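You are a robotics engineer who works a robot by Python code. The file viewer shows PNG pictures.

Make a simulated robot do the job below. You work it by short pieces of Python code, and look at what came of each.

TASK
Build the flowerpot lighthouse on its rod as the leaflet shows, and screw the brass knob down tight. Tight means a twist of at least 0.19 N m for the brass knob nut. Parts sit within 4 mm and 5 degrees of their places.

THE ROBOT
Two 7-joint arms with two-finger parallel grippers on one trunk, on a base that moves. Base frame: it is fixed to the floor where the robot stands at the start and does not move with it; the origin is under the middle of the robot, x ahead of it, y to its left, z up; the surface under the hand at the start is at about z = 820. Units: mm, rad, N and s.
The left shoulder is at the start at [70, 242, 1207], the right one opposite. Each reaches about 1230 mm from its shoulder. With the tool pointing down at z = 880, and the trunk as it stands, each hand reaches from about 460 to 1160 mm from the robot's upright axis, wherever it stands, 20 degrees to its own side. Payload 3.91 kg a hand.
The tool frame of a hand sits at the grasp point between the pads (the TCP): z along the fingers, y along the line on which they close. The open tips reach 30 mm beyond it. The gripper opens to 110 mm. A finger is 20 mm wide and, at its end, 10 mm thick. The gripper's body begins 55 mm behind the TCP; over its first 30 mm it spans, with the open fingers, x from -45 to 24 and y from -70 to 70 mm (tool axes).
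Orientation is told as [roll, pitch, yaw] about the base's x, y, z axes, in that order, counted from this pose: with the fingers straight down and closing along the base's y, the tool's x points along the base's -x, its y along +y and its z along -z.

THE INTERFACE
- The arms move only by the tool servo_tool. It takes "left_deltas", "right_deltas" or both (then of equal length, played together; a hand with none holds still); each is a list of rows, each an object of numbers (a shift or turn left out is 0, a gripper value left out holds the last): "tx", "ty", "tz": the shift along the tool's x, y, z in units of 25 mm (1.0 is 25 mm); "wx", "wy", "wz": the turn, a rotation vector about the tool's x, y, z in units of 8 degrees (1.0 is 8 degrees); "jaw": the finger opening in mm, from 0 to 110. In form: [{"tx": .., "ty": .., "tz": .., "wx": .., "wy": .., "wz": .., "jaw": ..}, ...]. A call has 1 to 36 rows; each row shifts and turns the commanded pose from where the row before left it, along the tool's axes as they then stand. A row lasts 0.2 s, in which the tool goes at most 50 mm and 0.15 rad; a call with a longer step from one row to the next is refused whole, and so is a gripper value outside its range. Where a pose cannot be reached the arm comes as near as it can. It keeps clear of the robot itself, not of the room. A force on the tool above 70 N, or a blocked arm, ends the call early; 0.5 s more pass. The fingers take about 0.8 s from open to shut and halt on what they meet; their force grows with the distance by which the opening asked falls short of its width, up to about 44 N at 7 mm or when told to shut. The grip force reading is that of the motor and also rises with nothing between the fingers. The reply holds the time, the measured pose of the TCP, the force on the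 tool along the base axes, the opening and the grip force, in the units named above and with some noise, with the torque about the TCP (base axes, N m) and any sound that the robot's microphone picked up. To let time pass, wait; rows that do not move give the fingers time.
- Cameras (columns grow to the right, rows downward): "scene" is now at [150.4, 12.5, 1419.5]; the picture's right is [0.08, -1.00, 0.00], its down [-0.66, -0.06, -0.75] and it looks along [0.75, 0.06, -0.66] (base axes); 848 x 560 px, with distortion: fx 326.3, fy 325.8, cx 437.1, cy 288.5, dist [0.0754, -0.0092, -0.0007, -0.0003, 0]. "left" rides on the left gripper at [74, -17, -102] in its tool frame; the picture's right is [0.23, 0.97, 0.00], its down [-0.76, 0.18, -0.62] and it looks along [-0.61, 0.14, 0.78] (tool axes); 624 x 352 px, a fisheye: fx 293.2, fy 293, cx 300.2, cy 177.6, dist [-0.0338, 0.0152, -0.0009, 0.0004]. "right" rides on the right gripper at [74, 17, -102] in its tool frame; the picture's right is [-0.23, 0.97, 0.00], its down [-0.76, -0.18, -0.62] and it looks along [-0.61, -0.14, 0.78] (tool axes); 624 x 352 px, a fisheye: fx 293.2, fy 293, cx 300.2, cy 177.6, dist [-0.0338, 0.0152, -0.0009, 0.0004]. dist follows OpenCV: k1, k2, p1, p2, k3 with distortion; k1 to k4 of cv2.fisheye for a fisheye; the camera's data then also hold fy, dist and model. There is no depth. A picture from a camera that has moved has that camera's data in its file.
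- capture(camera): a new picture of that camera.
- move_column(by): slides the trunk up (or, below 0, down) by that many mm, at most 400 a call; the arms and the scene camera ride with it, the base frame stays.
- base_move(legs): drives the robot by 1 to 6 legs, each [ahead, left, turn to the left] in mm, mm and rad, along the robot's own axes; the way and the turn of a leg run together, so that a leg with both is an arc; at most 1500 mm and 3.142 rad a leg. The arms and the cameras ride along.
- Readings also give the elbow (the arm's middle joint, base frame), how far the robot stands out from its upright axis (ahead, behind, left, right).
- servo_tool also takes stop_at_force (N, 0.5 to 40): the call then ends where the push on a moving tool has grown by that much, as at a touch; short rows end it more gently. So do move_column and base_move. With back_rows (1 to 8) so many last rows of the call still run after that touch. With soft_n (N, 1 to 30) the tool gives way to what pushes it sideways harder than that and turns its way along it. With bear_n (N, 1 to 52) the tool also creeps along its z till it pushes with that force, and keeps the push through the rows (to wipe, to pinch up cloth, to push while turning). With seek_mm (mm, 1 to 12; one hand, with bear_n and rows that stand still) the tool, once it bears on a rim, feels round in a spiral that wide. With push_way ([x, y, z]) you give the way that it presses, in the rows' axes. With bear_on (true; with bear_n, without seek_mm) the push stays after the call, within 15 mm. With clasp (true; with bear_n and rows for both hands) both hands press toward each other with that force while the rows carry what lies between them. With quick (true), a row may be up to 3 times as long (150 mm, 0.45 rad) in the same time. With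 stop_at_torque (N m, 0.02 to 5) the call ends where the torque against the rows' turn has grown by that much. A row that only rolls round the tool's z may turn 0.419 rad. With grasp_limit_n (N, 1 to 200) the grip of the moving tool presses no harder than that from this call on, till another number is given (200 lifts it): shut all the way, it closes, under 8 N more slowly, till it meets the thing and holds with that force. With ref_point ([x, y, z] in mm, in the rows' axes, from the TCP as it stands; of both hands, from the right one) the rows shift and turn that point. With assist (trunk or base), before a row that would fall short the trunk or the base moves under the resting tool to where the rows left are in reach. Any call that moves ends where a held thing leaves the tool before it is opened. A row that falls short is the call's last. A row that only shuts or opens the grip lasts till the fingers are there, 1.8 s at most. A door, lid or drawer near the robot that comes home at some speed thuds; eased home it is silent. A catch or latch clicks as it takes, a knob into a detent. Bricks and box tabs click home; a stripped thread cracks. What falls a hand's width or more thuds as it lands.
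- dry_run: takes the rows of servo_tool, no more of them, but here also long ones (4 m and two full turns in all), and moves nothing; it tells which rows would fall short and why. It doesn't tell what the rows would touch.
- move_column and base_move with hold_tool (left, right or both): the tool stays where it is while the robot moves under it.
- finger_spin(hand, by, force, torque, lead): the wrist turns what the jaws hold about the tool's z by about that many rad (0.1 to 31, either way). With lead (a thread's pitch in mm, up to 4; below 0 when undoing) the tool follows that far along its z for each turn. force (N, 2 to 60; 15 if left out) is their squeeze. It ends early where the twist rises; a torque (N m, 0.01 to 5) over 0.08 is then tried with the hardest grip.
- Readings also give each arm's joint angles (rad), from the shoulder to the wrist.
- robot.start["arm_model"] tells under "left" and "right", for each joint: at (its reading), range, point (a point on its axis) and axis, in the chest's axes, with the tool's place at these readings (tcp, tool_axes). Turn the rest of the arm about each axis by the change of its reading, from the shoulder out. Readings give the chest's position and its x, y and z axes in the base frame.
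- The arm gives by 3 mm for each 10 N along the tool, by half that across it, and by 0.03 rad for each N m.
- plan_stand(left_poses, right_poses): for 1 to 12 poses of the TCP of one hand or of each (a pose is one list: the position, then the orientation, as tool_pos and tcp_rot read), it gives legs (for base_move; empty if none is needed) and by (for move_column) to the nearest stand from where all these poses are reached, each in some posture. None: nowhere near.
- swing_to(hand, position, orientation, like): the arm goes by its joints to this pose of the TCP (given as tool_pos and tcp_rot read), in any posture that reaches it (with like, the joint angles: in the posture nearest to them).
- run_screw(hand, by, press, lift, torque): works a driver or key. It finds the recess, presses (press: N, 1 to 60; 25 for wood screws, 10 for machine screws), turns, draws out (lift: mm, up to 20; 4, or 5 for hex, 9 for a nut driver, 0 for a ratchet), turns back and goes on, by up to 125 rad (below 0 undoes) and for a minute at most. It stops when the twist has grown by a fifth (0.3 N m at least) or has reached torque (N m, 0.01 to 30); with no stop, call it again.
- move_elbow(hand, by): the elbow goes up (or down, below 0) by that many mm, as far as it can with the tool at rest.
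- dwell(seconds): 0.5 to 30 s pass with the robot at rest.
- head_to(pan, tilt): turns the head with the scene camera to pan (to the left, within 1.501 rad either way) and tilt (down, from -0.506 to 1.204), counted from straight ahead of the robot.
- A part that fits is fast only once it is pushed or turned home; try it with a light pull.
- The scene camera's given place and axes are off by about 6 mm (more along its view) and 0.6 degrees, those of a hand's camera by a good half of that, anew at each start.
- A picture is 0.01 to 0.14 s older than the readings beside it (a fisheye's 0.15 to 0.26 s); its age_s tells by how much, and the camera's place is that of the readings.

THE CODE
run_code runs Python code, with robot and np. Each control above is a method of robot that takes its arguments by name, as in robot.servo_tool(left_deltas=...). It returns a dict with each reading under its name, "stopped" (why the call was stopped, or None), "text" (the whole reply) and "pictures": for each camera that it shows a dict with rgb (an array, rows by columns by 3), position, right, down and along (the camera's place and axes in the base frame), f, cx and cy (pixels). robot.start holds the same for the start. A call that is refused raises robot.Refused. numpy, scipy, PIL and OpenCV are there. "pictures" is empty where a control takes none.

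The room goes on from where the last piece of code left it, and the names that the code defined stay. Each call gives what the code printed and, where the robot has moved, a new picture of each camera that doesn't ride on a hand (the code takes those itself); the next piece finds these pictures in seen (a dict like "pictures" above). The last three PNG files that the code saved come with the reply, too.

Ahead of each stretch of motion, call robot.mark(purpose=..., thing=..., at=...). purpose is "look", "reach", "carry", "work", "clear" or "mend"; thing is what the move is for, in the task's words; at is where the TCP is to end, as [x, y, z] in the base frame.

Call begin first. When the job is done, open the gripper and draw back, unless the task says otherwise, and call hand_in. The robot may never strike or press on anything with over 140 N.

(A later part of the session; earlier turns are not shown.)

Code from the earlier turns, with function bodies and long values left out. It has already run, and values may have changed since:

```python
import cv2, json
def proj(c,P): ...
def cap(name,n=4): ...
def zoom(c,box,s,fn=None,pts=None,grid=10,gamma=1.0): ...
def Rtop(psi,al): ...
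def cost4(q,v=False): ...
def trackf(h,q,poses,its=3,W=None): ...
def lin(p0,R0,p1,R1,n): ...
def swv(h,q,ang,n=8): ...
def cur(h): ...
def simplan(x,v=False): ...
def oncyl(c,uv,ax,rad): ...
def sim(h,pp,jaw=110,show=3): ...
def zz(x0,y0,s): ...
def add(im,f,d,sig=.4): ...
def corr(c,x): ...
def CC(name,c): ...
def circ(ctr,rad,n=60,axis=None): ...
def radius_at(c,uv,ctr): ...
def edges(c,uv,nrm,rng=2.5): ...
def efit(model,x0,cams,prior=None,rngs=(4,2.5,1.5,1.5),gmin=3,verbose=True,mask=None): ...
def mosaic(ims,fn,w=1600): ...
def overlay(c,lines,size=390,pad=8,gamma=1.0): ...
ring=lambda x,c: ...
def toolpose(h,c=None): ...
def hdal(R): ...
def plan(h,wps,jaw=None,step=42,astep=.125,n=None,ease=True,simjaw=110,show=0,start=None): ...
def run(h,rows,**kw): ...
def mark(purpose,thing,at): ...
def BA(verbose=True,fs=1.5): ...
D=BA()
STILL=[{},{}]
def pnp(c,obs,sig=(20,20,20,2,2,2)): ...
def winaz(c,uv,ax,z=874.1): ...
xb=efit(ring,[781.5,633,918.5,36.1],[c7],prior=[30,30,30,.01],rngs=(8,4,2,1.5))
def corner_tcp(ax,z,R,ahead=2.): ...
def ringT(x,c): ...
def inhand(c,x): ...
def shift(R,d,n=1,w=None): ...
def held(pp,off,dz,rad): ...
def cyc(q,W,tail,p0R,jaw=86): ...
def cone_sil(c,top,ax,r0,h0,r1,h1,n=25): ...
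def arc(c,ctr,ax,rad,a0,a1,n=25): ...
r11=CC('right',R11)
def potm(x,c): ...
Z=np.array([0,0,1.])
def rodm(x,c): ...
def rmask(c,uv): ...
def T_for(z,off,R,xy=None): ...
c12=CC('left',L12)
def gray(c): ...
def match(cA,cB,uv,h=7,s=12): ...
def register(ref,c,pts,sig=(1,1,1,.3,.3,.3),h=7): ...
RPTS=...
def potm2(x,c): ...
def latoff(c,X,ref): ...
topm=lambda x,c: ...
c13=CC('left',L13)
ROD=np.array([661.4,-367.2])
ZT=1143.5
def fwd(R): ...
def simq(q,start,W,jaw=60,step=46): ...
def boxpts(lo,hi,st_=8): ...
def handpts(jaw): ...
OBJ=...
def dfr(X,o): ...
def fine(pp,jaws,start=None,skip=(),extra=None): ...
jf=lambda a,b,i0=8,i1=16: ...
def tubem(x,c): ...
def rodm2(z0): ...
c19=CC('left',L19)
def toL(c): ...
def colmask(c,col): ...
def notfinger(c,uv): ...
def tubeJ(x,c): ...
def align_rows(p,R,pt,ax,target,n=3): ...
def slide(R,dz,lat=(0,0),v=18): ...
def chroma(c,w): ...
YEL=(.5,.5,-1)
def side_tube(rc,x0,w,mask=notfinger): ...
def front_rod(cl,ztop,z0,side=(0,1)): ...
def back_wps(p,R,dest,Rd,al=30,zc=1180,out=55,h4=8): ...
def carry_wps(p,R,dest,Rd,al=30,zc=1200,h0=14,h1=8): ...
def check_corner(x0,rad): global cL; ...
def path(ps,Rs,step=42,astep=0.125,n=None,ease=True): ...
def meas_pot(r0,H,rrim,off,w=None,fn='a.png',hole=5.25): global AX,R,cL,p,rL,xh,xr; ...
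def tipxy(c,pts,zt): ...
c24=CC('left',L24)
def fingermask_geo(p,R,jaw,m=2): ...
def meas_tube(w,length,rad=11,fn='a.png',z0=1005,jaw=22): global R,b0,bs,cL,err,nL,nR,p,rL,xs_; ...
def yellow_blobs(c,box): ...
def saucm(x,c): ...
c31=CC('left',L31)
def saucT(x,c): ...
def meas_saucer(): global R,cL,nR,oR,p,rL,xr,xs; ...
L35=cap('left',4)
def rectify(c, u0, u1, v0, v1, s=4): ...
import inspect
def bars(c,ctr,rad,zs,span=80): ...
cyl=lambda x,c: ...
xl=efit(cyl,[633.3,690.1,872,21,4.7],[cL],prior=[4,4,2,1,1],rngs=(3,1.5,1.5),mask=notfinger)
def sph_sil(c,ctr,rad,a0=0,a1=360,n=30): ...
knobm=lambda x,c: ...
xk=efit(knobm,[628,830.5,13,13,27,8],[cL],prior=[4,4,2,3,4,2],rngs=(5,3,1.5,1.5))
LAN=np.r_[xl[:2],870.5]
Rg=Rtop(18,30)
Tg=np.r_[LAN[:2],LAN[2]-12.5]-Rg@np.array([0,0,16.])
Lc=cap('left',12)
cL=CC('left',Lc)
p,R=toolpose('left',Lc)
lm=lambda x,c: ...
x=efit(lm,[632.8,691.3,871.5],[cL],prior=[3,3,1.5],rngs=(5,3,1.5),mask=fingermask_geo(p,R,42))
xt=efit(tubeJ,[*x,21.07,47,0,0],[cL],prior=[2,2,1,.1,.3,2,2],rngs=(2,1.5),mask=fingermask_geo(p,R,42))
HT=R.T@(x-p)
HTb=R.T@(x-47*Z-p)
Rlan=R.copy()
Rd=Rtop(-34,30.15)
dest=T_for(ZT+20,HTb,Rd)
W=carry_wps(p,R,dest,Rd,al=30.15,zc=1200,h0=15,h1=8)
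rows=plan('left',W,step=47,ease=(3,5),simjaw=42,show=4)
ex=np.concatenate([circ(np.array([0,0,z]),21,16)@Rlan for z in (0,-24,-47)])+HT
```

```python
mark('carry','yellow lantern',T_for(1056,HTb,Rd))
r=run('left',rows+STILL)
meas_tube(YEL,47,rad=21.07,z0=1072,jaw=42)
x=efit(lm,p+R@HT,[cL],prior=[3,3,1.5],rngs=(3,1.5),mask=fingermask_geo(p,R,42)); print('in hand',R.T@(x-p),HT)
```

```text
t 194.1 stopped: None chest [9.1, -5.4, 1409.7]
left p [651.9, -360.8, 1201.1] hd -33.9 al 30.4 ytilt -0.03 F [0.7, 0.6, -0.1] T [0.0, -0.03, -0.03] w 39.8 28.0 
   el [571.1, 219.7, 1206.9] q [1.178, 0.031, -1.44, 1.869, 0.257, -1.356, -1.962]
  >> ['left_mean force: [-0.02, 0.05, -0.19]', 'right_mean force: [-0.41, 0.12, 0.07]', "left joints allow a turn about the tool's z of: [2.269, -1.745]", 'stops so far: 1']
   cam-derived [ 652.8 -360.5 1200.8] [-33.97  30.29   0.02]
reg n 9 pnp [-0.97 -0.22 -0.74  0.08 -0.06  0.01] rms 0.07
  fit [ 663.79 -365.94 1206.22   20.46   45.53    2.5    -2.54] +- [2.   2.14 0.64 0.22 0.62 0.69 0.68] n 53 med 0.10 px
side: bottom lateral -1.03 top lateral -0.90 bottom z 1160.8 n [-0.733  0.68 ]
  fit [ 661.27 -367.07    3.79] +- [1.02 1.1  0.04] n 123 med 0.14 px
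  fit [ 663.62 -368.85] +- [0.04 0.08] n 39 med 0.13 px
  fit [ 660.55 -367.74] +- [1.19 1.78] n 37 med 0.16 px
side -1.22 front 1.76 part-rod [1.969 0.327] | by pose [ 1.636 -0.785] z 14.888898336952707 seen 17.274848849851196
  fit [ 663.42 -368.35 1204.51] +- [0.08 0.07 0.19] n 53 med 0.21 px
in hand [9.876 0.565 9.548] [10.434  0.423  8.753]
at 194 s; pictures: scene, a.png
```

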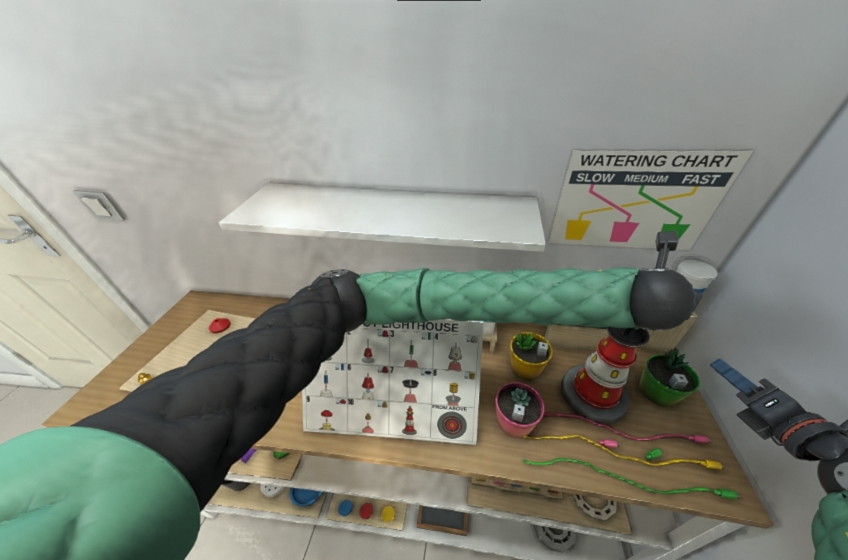

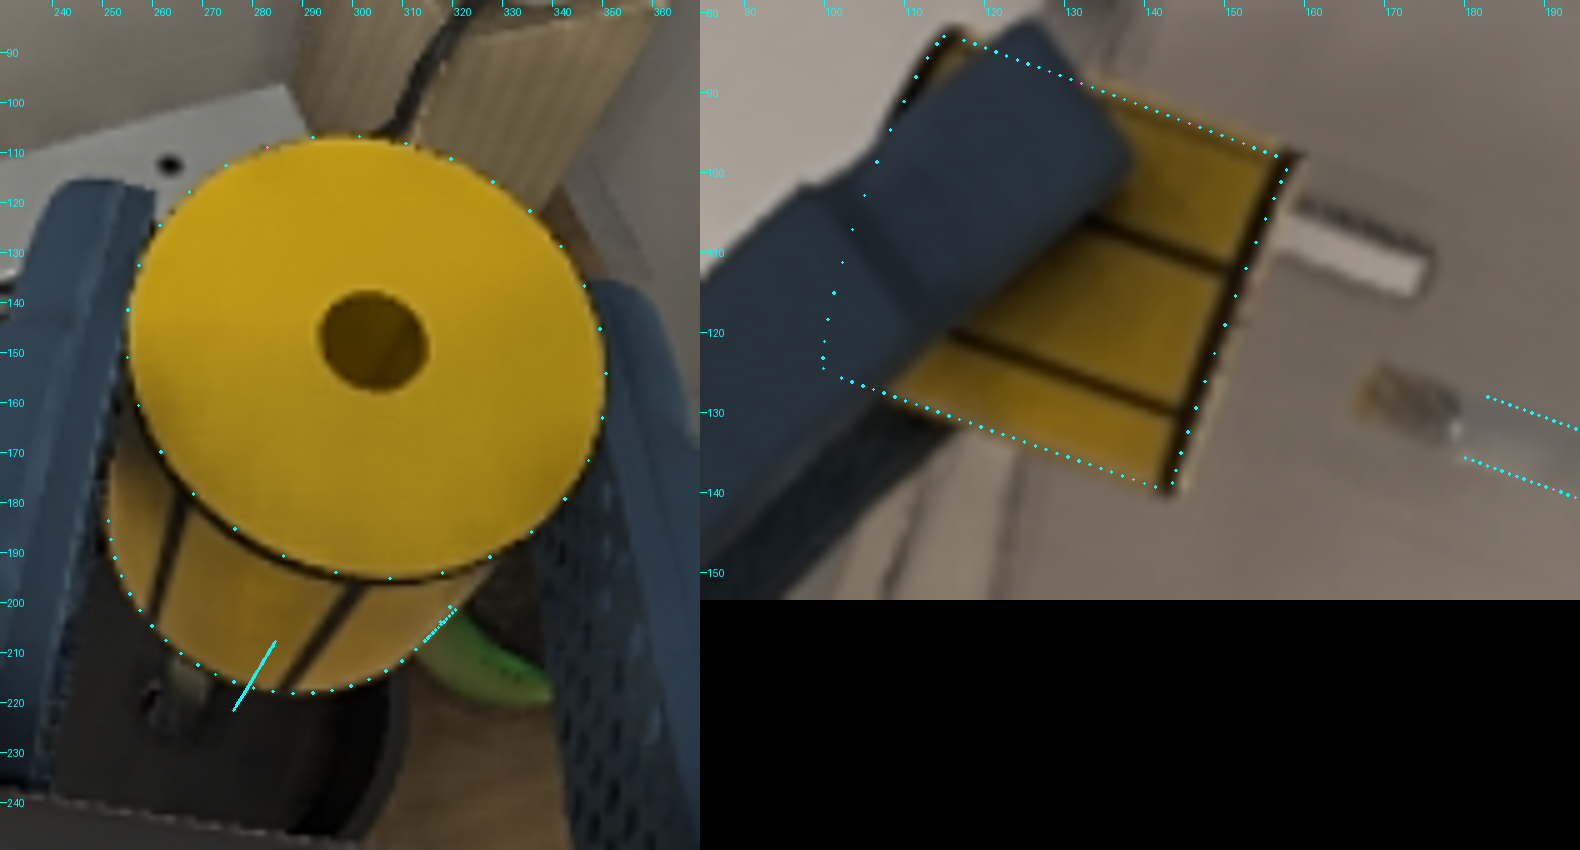

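```python
Lc=cap('left',24); cL=CC('left',Lc); p,R=toolpose('left',Lc)
rL=toL(register(r11,CC('right',cap('right',20)),RPTS))
top=p+R@HT; b0=p+R@HTb
mR=lambda x,c: cone_sil(c,x[:3],Z,x[3],3,x[3],44,30)+[arc(c,x[:3]-47*Z,Z,x[3],105,255,15)]
xr=efit(mR,[*top,21],[rL],prior=[2,2,2,.3],rngs=(2.5,1.5),gmin=2,mask=fingermask_geo(p,R,42))
print('side lantern',latoff(rL,xr,ROD)[1],'bottom z',xr[2]-47-ZT)
ms=lambda x,c: cone_sil(c,np.r_[x[:2],1070],Z,4,0,4,13,12)
pts=np.concatenate([proj(cL,l) for l in ms(ROD,cL)+[circ([*ROD,1056],5,12),circ([*ROD,1069.7],40.5,60)]])
mosaic([zoom(cL,(225,185,325,255),9,gamma=.5),zoom(rL,(100,75,200,150),7,pts=np.concatenate([proj(rL,l) for l in mR(xr,rL)+cone_sil(rL,np.r_[ROD,ZT],Z,3.4,0,3.4,12,10)])),zoom(cL,(225,185,325,255),9,gamma=.5,pts=pts)],'a.png',w=1650)
```

```text
reg n 9 pnp [-0.96 -0.22 -0.75  0.08 -0.06  0.01] rms 0.07
  fit [ 663.06 -366.95 1207.89   20.33] +- [1.49 1.6  0.14 0.17] n 48 med 0.12 px
side lantern -1.0476132759915 bottom z 17.385914680812675
at 194 s; pictures: a.png
```

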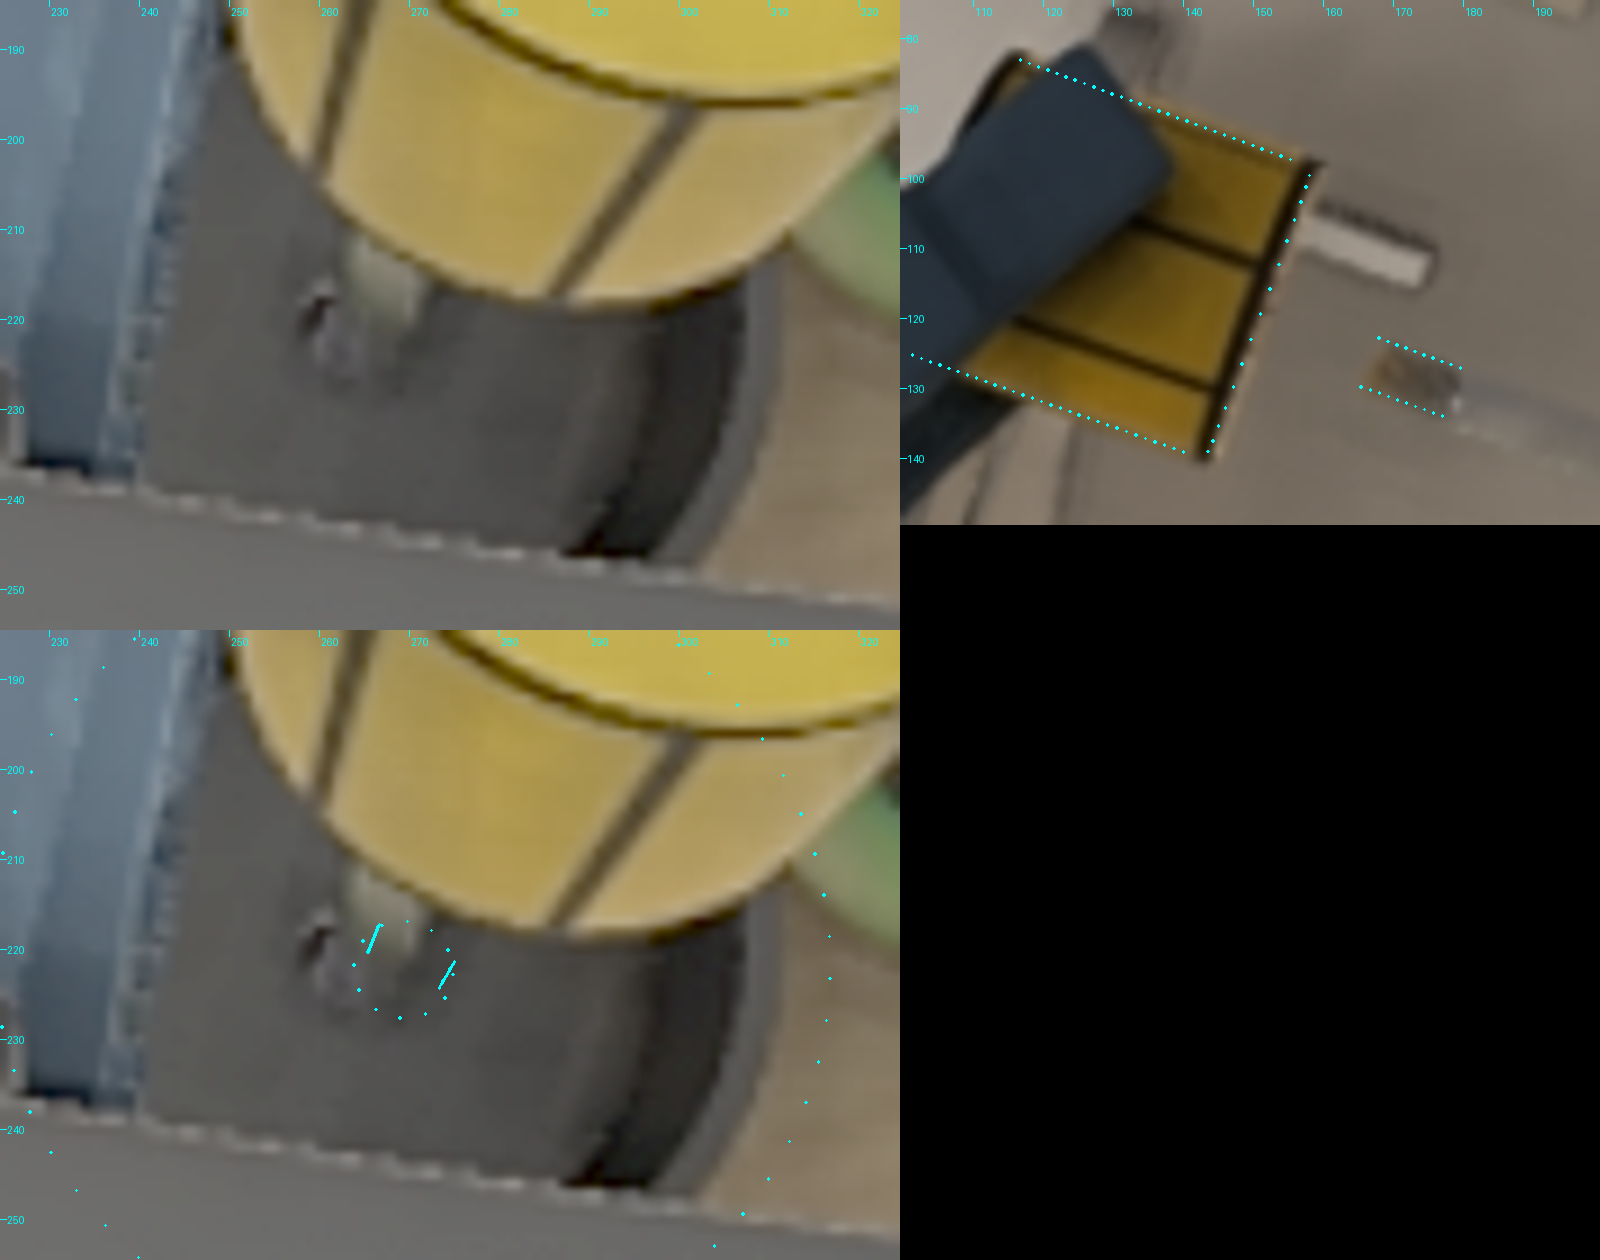

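```python
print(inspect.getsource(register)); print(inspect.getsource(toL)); print(RPTS if not isinstance(RPTS,np.ndarray) else RPTS.round(1))
pts=np.array([proj(cL,D[k]) for k in ('m1','m2','m3','gc','yc','pc')]).reshape(-1,2)
zoom(cL,(0,0,624,352),2.6,fn='a.png',pts=pts,grid=50,gamma=.8)
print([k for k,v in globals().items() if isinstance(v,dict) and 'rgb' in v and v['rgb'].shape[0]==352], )
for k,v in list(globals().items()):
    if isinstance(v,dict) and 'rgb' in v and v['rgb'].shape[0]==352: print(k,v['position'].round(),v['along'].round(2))
```

```text
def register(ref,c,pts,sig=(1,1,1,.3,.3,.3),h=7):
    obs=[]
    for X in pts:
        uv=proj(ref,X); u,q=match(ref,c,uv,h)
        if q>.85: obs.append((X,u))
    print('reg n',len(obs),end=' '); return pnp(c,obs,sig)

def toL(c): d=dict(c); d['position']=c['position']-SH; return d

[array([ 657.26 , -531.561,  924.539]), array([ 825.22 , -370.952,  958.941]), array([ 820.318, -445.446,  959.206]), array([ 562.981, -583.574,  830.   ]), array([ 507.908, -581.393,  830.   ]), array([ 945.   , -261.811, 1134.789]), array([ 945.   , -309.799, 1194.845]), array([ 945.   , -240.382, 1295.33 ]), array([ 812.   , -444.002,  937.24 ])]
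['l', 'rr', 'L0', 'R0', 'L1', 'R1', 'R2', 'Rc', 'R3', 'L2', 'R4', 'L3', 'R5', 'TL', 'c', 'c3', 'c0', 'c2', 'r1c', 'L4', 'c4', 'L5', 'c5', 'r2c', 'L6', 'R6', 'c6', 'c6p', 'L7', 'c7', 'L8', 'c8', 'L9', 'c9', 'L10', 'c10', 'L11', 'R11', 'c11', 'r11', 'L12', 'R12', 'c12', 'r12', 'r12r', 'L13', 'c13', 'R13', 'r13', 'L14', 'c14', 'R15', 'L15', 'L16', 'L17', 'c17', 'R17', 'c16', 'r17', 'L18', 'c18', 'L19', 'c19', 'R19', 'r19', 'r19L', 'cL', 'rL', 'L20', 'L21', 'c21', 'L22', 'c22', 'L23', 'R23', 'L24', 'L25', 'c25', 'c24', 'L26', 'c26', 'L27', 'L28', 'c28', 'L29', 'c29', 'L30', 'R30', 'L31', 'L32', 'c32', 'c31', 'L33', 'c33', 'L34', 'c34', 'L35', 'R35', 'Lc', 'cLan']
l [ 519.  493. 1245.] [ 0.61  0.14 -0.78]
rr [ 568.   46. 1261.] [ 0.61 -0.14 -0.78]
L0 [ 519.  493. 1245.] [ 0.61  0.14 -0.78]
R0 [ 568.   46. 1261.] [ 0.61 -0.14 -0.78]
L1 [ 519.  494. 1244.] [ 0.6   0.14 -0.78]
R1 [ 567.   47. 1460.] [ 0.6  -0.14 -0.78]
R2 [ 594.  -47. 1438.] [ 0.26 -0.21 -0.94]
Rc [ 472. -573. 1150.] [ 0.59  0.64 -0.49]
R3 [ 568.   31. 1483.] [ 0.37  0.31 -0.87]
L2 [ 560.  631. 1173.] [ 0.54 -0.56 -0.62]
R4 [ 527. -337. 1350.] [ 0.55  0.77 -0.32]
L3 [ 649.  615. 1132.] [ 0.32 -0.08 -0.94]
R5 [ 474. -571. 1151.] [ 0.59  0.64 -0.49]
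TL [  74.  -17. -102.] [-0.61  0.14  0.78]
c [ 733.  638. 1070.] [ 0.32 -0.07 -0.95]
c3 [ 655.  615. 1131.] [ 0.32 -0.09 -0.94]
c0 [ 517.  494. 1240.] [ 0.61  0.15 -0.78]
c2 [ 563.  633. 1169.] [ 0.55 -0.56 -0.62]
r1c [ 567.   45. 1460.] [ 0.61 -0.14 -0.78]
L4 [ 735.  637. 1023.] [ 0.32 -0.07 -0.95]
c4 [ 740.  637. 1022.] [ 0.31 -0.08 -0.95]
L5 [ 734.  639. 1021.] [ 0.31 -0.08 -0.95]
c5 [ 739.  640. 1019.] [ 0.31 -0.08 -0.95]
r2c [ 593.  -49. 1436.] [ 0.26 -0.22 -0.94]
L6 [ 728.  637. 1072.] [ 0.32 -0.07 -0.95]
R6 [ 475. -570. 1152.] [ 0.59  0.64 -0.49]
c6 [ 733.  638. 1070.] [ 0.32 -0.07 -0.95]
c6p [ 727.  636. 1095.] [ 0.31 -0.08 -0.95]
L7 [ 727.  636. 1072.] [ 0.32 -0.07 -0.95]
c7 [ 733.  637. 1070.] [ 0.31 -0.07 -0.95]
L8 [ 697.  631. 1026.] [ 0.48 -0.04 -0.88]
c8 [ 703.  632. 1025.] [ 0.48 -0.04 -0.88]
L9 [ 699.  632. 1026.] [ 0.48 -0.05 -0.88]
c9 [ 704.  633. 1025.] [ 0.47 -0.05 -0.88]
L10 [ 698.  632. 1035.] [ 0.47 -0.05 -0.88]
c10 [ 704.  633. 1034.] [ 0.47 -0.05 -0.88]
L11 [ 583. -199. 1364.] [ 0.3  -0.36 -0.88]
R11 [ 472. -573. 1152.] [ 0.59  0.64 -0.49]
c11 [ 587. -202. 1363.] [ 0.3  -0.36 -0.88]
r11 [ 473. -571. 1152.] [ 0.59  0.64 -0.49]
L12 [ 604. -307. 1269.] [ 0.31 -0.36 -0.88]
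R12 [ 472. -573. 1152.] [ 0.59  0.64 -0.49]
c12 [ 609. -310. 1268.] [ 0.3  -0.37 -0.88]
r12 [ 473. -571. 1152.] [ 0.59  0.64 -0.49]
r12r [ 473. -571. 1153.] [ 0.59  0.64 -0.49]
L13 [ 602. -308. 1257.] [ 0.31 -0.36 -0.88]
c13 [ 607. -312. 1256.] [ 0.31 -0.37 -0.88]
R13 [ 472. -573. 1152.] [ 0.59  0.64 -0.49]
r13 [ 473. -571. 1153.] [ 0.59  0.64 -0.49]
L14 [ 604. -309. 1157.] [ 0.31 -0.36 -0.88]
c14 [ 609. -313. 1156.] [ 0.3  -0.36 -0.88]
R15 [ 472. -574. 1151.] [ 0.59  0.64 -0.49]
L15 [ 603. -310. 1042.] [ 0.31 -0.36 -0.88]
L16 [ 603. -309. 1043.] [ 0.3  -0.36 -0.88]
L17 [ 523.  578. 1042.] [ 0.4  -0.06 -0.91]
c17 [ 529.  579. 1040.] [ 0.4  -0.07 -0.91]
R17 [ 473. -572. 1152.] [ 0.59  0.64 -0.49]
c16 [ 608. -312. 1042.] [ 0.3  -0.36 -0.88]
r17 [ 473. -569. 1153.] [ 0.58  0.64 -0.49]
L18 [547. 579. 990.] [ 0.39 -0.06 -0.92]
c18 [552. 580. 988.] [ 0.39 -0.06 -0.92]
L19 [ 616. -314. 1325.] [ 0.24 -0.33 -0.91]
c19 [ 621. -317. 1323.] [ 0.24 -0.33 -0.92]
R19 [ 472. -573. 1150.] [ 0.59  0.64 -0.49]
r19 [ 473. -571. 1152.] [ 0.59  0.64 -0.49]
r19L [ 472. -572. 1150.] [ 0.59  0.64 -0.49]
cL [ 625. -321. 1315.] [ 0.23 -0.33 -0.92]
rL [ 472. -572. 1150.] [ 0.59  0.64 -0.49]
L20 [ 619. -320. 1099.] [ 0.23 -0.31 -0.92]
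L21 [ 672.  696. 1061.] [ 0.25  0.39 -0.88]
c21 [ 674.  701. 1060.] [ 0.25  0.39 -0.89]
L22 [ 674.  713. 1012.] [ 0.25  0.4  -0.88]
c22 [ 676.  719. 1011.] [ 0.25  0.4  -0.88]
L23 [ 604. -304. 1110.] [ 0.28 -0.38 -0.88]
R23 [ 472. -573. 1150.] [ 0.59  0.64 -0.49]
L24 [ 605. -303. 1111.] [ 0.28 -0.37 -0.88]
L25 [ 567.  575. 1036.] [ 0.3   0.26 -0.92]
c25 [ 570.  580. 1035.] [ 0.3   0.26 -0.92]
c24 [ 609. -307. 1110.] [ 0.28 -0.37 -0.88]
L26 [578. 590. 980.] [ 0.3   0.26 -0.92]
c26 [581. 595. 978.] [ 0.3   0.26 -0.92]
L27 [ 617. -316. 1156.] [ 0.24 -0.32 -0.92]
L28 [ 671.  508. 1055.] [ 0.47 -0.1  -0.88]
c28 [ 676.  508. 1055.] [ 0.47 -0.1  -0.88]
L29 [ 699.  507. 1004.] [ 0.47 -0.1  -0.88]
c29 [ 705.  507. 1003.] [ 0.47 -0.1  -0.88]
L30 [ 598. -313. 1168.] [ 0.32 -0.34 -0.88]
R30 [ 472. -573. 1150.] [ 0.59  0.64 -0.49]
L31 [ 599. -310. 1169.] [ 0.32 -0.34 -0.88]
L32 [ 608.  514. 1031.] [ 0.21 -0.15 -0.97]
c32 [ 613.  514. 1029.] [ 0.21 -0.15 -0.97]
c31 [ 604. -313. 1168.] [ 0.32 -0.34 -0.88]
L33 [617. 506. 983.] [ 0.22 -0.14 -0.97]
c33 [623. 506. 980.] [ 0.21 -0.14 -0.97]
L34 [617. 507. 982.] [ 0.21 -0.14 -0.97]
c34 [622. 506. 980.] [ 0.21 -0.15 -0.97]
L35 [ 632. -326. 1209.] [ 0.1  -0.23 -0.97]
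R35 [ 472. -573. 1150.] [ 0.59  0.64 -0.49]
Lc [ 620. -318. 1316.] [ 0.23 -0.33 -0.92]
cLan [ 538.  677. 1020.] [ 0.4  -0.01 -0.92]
at 194 s; pictures: a.png
```

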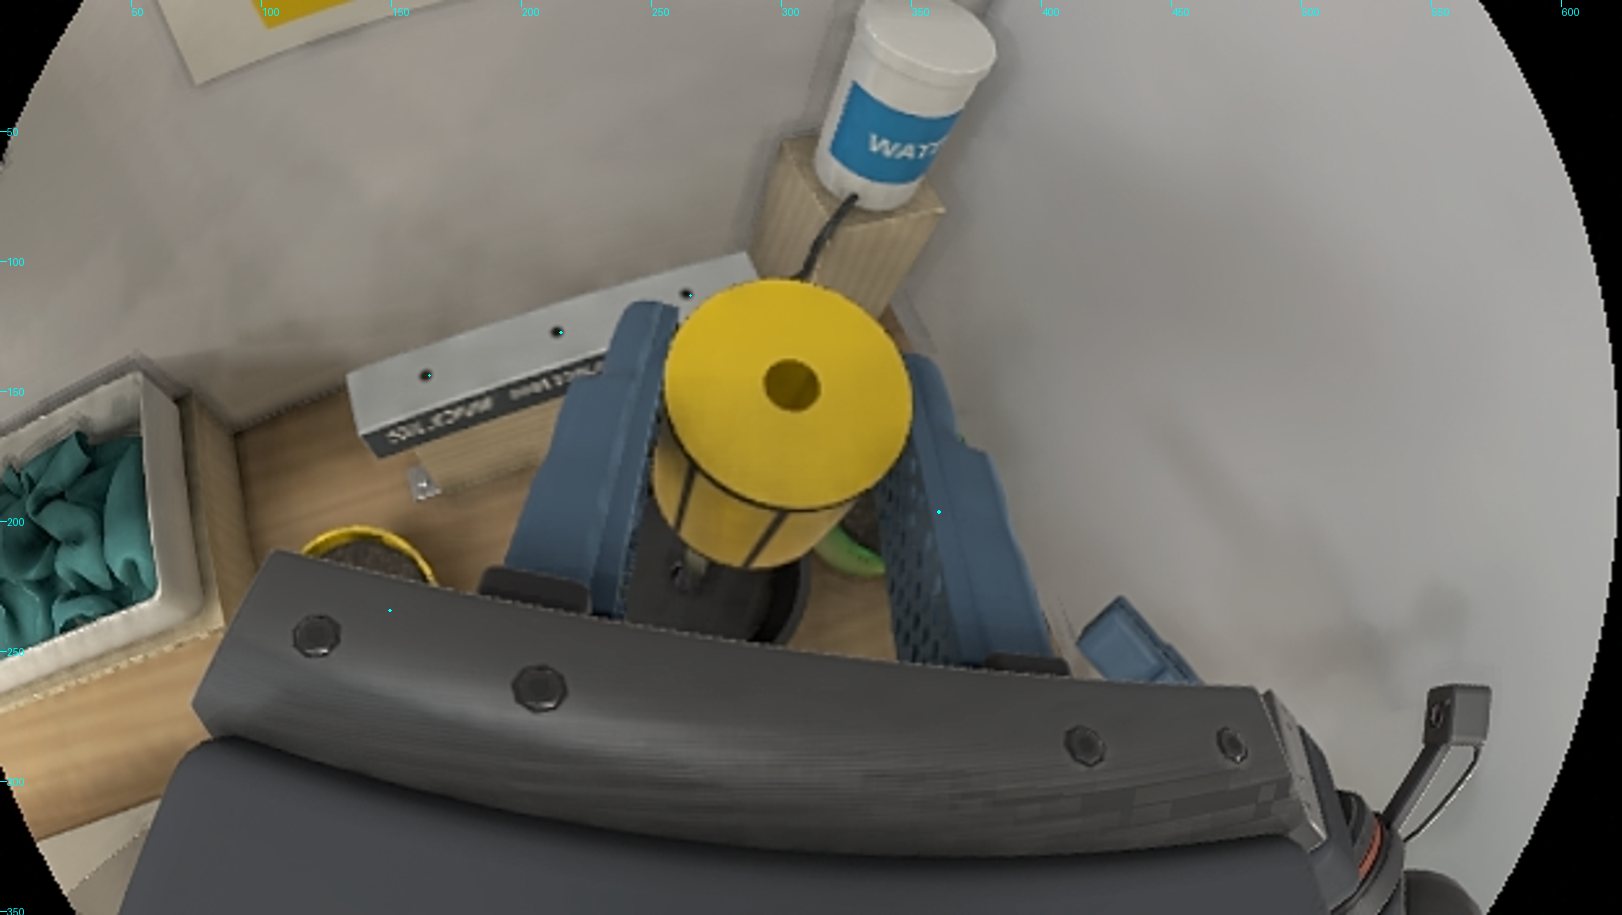

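```python
m=lambda x,c: cone_sil(c,np.r_[x[:2],1110],Z,4,0,4,110,50)
pts=np.concatenate([proj(c19,l) for l in m(ROD,c19)]+[proj(c19,np.array([D[k] for k in ('m1','m2','m3')]))])
c35=CC('left',L35)
pts2=np.concatenate([proj(c35,l) for l in cone_sil(c35,np.r_[ROD,1131],Z,4,0,4,75,30)+[circ([*ROD,ZT],3.4,16),circ([*ROD,1069.7],40.7,60)]]+[proj(c35,np.array([D[k] for k in ('m1','m2','m3')]))])
mosaic([zoom(c19,(140,90,340,270),4,pts=pts,gamma=.7),zoom(c35,(200,20,400,240),4,pts=pts2,gamma=.6)],'a.png')
```

```text
at 194 s; pictures: a.png
```

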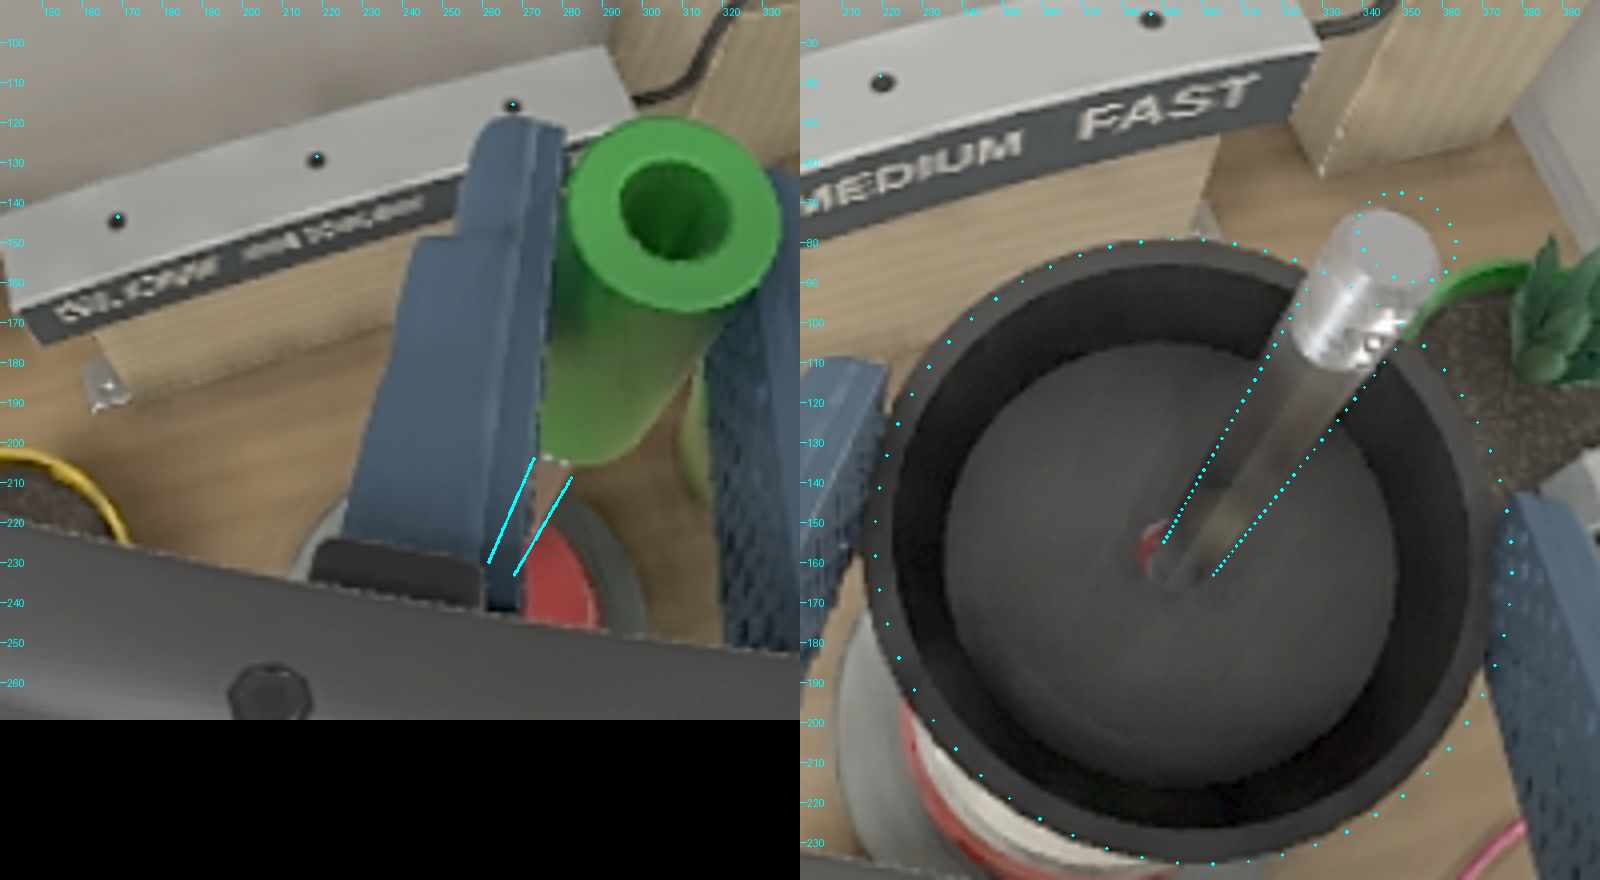

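```python
def blob(c,uv,h=5):
    g=gray(c); u=np.round(uv).astype(int); P=g[u[1]-h:u[1]+h+1,u[0]-h:u[0]+h+1]; w=np.clip(np.percentile(P,60)*.8-P,0,None); yy,xx=np.mgrid[-h:h+1,-h:h+1]
    return u+np.array([(w*xx).sum(),(w*yy).sum()])/w.sum()
for nm,c in (('c19',c19),('c35',c35),('cL',cL),('c12',c12),('c13',c13),('c31',c31),('c24',c24)):
    try: print(nm,[(blob(c,blob(c,proj(c,D[k])))-proj(c,D[k])).round(1) for k in ('m1','m2','m3')])
    except Exception as e: print(nm,e)
# saucer and rod in c35
sm=lambda x,c:[circ(x[:3],x[3],60),circ(x[:3],x[4],60)]
xs35=efit(sm,[662,-366,1069.7,40.7,37.5],[c35],prior=[3,3,.3,.5,1],rngs=(3,1.5,1.5),gmin=1.5,mask=notfinger)
rm=lambda x,c:[circ([x[0],x[1],x[2]],x[3],24)]+cone_sil(c,np.r_[x[:2],x[2]],Z,x[3],1,x[3],11,10)+cone_sil(c,np.r_[x[:2],1128],Z,x[4],0,x[4],50,30)
xr35=efit(rm,[661.5,-366.5,1143,3.4,3.9],[c35],prior=[3,3,1,.3,.3],rngs=(5,3,1.5,1.5),gmin=1.2)
print('saucer-rod',xs35[:2]-xr35[:2])
sm2=lambda x,c:[circ(np.r_[x[:2],1069.7],r_,120) for r_ in xs35[3:5]]
def mk(c,uv): return (uv[:,0]>285)&(uv[:,0]<316)&(uv[:,1]>218)&(uv[:,1]<245)
xs=efit(sm2,[664,-363],[cL],prior=[4,4],rngs=(3,1.5,1.5),gmin=1,mask=mk)
print('lateral: saucer now',latoff(cL,xs,ROD),'lantern',latoff(cL,xb_ if 'xb_' in globals() else b0,ROD))
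mosaic([overlay(c35,sm(xs35,c35)+rm(xr35,c35),700,gamma=.6),zoom(cL,(225,185,325,255),9,gamma=.5,pts=np.concatenate([proj(cL,l) for l in sm2(xs,cL)+[circ([*xs,1056],5.2,16)]+cone_sil(cL,np.r_[xs-(xs35[:2]-xr35[:2]),1100],Z,4,0,4,44,12)]))],'a.png')
```

```text
c19 [array([-0.3,  1.2]), array([-0.1,  1.1]), array([-0. ,  3.5])]
c35 [array([0.7, 1.8]), array([0.6, 1.8]), array([0.2, 1.5])]
cL [array([-1.3, -0. ]), array([-1.4, -0.1]), array([-2.2,  0.3])]
code106:4: RuntimeWarning: invalid value encountered in divide
  return u+np.array([(w*xx).sum(),(w*yy).sum()])/w.sum()
code106:3: RuntimeWarning: invalid value encountered in cast
  g=gray(c); u=np.round(uv).astype(int); P=g[u[1]-h:u[1]+h+1,u[0]-h:u[0]+h+1]; w=np.clip(np.percentile(P,60)*.8-P,0,None); yy,xx=np.mgrid[-h:h+1,-h:h+1]
code106:3: RuntimeWarning: overflow encountered in scalar subtract
  g=gray(c); u=np.round(uv).astype(int); P=g[u[1]-h:u[1]+h+1,u[0]-h:u[0]+h+1]; w=np.clip(np.percentile(P,60)*.8-P,0,None); yy,xx=np.mgrid[-h:h+1,-h:h+1]
c12 index -1 is out of bounds for axis 0 with size 0
c13 index -1 is out of bounds for axis 0 with size 0
c31 [array([0.4, 0.8]), array([0.6, 1. ]), array([0.5, 0.6])]
c24 [array([0.1, 1.8]), array([0.2, 2.1]), array([0. , 1.7])]
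  fit [ 662.19 -365.48 1069.68   40.67   36.71] +- [0.06 0.08 0.3  0.09 0.08] n 114 med 0.12 px
  fit [ 660.61 -365.09 1143.01    3.81    3.87] +- [0.36 0.55 0.96 0.06 0.06] n 109 med 0.18 px
saucer-rod [ 1.582 -0.39 ]
  fit [ 664.81 -363.63] +- [0.22 0.23] n 28 med 0.15 px
lateral: saucer now (array([0.783, 0.622]), np.float64(4.890514772656488), np.float64(-0.6740485103150324)) lantern (array([0.783, 0.622]), np.float64(0.7928935417032786), np.float64(1.6323702616041251))
at 194 s; pictures: a.png
```

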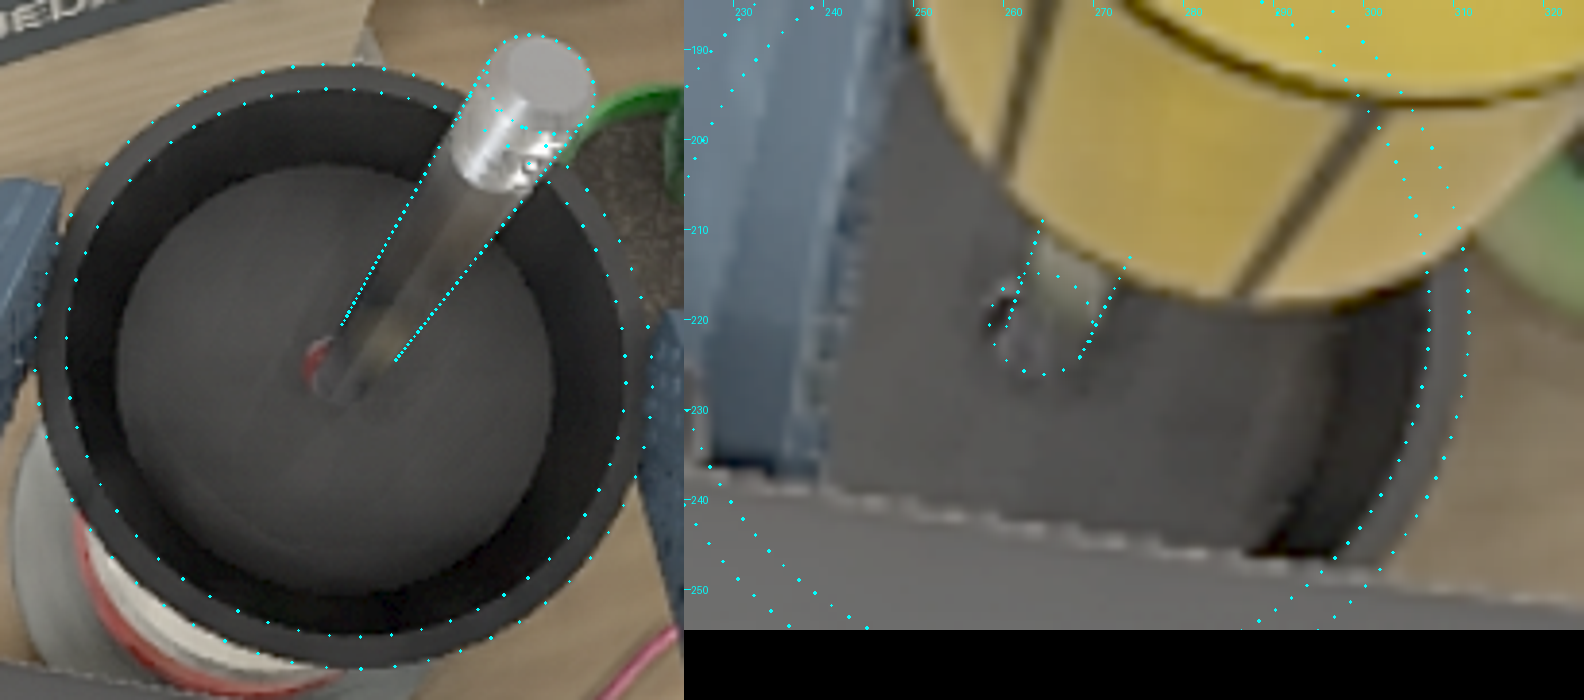

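```python
SOFF=xs35[:2]-xr35[:2]; SOFF*=1.25/np.linalg.norm(SOFF)
def meas_lan(g=(662.5,-366)):
    global cL,rL,p,R,err,b0,xs,xb
    Lc=cap('left',20); cL=CC('left',Lc); p,R=toolpose('left',Lc); rL=toL(register(r11,CC('right',cap('right',16)),RPTS))
    top=p+R@HT; b0=p+R@HTb; fm=fingermask_geo(p,R,42)
    xr=efit(mR,[*top,20.5],[rL],prior=[2,2,2,.3],rngs=(2.5,1.5),gmin=2,mask=fm)
    m=lambda x,c: cone_sil(c,np.r_[x[:2],1128],Z,x[2],0,x[2],50,60)
    xo=efit(m,[*ROD,3.8],[rL],prior=[1.5,1.5,.2],rngs=(3,1.5),gmin=1.5,mask=rmask); nR,oR,_=latoff(rL,xr,xo)
    bm=lambda x,c:[arc(c,np.r_[x[:2],b0[2]],Z,21.07,-60,85)]+cone_sil(c,np.r_[x[:2],b0[2]+14],Z,21.07,0,21.07,13,12)[:1]
    xb=efit(bm,b0[:2],[cL],prior=[1.5,1.5],rngs=(2.5,1.5),mask=fingermask_geo(p,R,42,1))
    hull=cv2.convexHull(proj(cL,np.r_[circ(top,22.5,40),circ(b0,22.5,40)]).astype(np.float32))
    def mk(c,uv): return np.array([cv2.pointPolygonTest(hull,(float(u),float(v)),False)<0 for u,v in uv])&fm(c,uv)&(uv[:,1]<238+(uv[:,0]-240)*.14-3)
    xs=efit(sm2,g,[cL],prior=[4,4],rngs=(3,1.5,1.5),gmin=1,mask=mk)
    nL,oL,dL=latoff(cL,xb,xs-SOFF); err=np.linalg.solve(np.array([nR,nL]),[oR,oL])
    print('side %.2f front %.2f (depth %.1f)'%(oR,oL,dL),'part-rod',err,'| by pose',b0[:2]-ROD,'z',b0[2]-ZT,'seen',xr[2]-47-ZT)
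    uv=proj(rL,b0).astype(int)
    mosaic([zoom(cL,(225,165,335,255),7,gamma=.5,pts=np.concatenate([proj(cL,l) for l in sm2(xs,cL)+bm(xb,cL)+[circ([*xs,1056],5.2,16)]])),zoom(rL,(uv[0]-55,uv[1]-45,uv[0]+45,uv[1]+35),8,pts=np.concatenate([proj(rL,l) for l in mR(xr,rL)+m(xo,rL)]))],'a.png')
r=run('left',shift(R,[1.3,3.1,-12.5],w=[1,2,1])+STILL)
meas_lan((664,-364.5))
```

```text
t 195.5 stopped: None chest [9.1, -5.5, 1409.8]
left p [652.3, -357.6, 1189.1] hd -33.9 al 30.4 ytilt -0.03 F [0.2, 0.2, -0.4] T [-0.02, 0.03, 0.01] w 39.8 27.5 
   el [568.3, 228.0, 1198.9] q [1.161, 0.038, -1.447, 1.869, 0.241, -1.346, -1.962]
  >> ['left_mean force: [0.33, -0.04, -0.26]', 'right_mean force: [0.09, 0.58, 0.03]', "left joints allow a turn about the tool's z of: [2.269, -1.745]", 'stops so far: 1']
   cam-derived [ 652.3 -358.7 1188.2] [-33.95  30.41   0.03]
reg n 9 pnp [-0.96 -0.23 -0.8   0.08 -0.07  0.01] rms 0.07
  fit [ 662.39 -364.77 1193.75   20.15] +- [1.57 1.71 0.09 0.18] n 48 med 0.13 px
  fit [ 661.36 -367.07    3.69] +- [1.02 1.1  0.04] n 123 med 0.15 px
  fit [ 663.02 -367.08] +- [0.04 0.08] n 39 med 0.15 px
  fit [ 663.18 -366.17] +- [0.15 0.17] n 35 med 0.13 px
side 0.80 front 0.06 (depth 1.6) part-rod [-0.47   0.675] | by pose [1.042 1.005] z 2.2495550853911936 seen 3.2492540286850726
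at 196 s; pictures: scene, a.png
```

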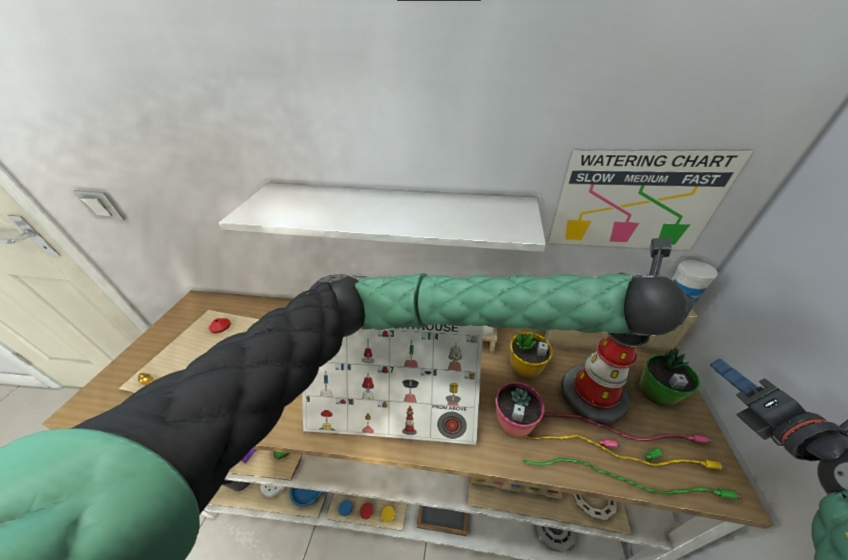

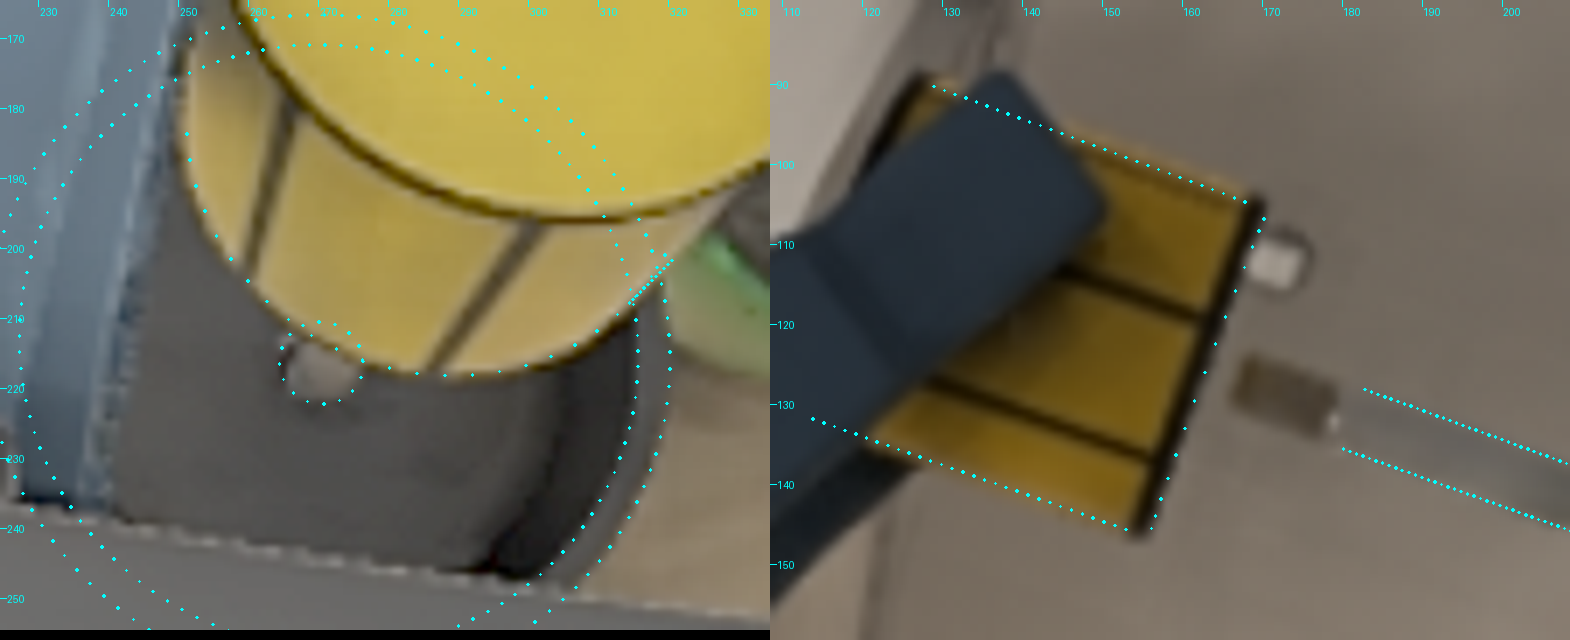

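```python
r=run('left',shift(R,[.25,-.35,-2])+shift(R,[0,0,-20],5),stop_at_force=3)
p,R=toolpose('left'); b0=p+R@HTb; print('bottom below tip',ZT-b0[2])
```

```text
t 197.1 stopped: None chest [9.0, -5.5, 1409.8]
left p [652.6, -357.6, 1168.8] hd -33.8 al 30.4 ytilt 0.00 F [-0.9, -1.5, -0.1] T [-0.03, 0.02, -0.02] w 39.7 28.1 
   el [564.8, 229.6, 1187.9] q [1.141, 0.042, -1.468, 1.855, 0.215, -1.323, -1.951]
  >> ["left joints allow a turn about the tool's z of: [2.269, -1.745]", 'stops so far: 1']
   cam-derived [ 651.8 -357.8 1167.3] [-33.93  30.38   0.03]
bottom below tip 18.616016742642614
at 197 s; pictures: scene
```

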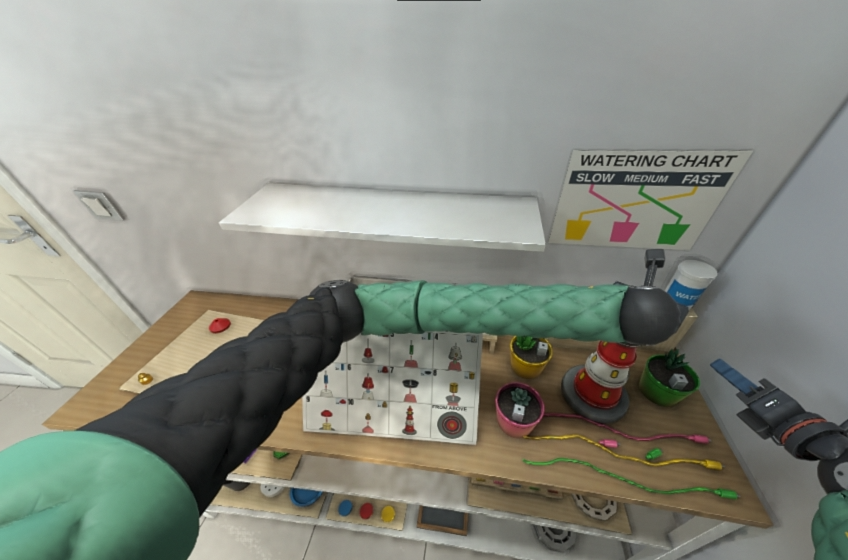

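```python
r=run('left',slide(R,54,lat=(-.2,-.4)))
if not r['stopped'] and np.linalg.norm(r['left_force'])<8:
    r=run('left',shift(R,[0,0,-24],8),stop_at_force=3.5)
Lc=cap('left',12); cL=CC('left',Lc); p,R=toolpose('left',Lc); print('bottom z',(p+R@HTb))
x=efit(lm,p+R@HT,[cL],prior=[3,3,1.5],rngs=(3,1.5),mask=fingermask_geo(p,R,42)); print('in hand',R.T@(x-p),HT)
rL=toL(register(r11,CC('right',cap('right',10)),RPTS))
mosaic([zoom(cL,(200,50,420,260),3.6,gamma=.7),zoom(rL,(150,90,300,200),5.3,gamma=.7)],'a.png')
```

```text
t 198.4 stopped: None chest [8.9, -5.5, 1409.8]
left p [653.4, -358.5, 1115.1] hd -33.8 al 30.3 ytilt -0.46 F [-1.4, -0.5, -1.0] T [-0.03, 0.07, -0.04] w 39.7 27.7 
   el [553.6, 232.9, 1162.7] q [1.096, 0.051, -1.52, 1.82, 0.148, -1.272, -1.927]
  >> ["left joints allow a turn about the tool's z of: [2.269, -1.745]", 'stops so far: 1']
   cam-derived [ 652.3 -359.2 1115. ] [-33.96  30.36  -0.44]
t 199.7 stopped: stopped in row 4 (left hand): the force on the tool changed by as much as was asked; the commanded pose now lies on the row's line, as far along as the tool got chest [9.0, -5.5, 1409.7]
left p [653.5, -358.8, 1107.2] hd -34.0 al 30.4 ytilt -0.29 F [-1.3, -0.9, -1.3] T [-0.02, 0.02, -0.01] w 39.7 27.5 
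   el [552.3, 236.6, 1160.8] q [1.089, 0.052, -1.525, 1.815, 0.14, -1.264, -1.922]
  >> ["left joints allow a turn about the tool's z of: [2.269, -1.745]", 'stops so far: 1']
   cam-derived [ 651.3 -359.6 1107.7] [-34.01  30.46  -0.22]
bottom z [ 661.588 -366.88  1065.222]
  fit [ 662.07 -367.55 1111.04] +- [0.08 0.07 0.19] n 50 med 0.14 px
in hand [9.681 0.57  9.799] [10.434  0.423  8.753]
reg n 9 pnp [-0.96 -0.2  -0.68  0.07 -0.06  0.01] rms 0.08
at 200 s; pictures: scene, a.png
```

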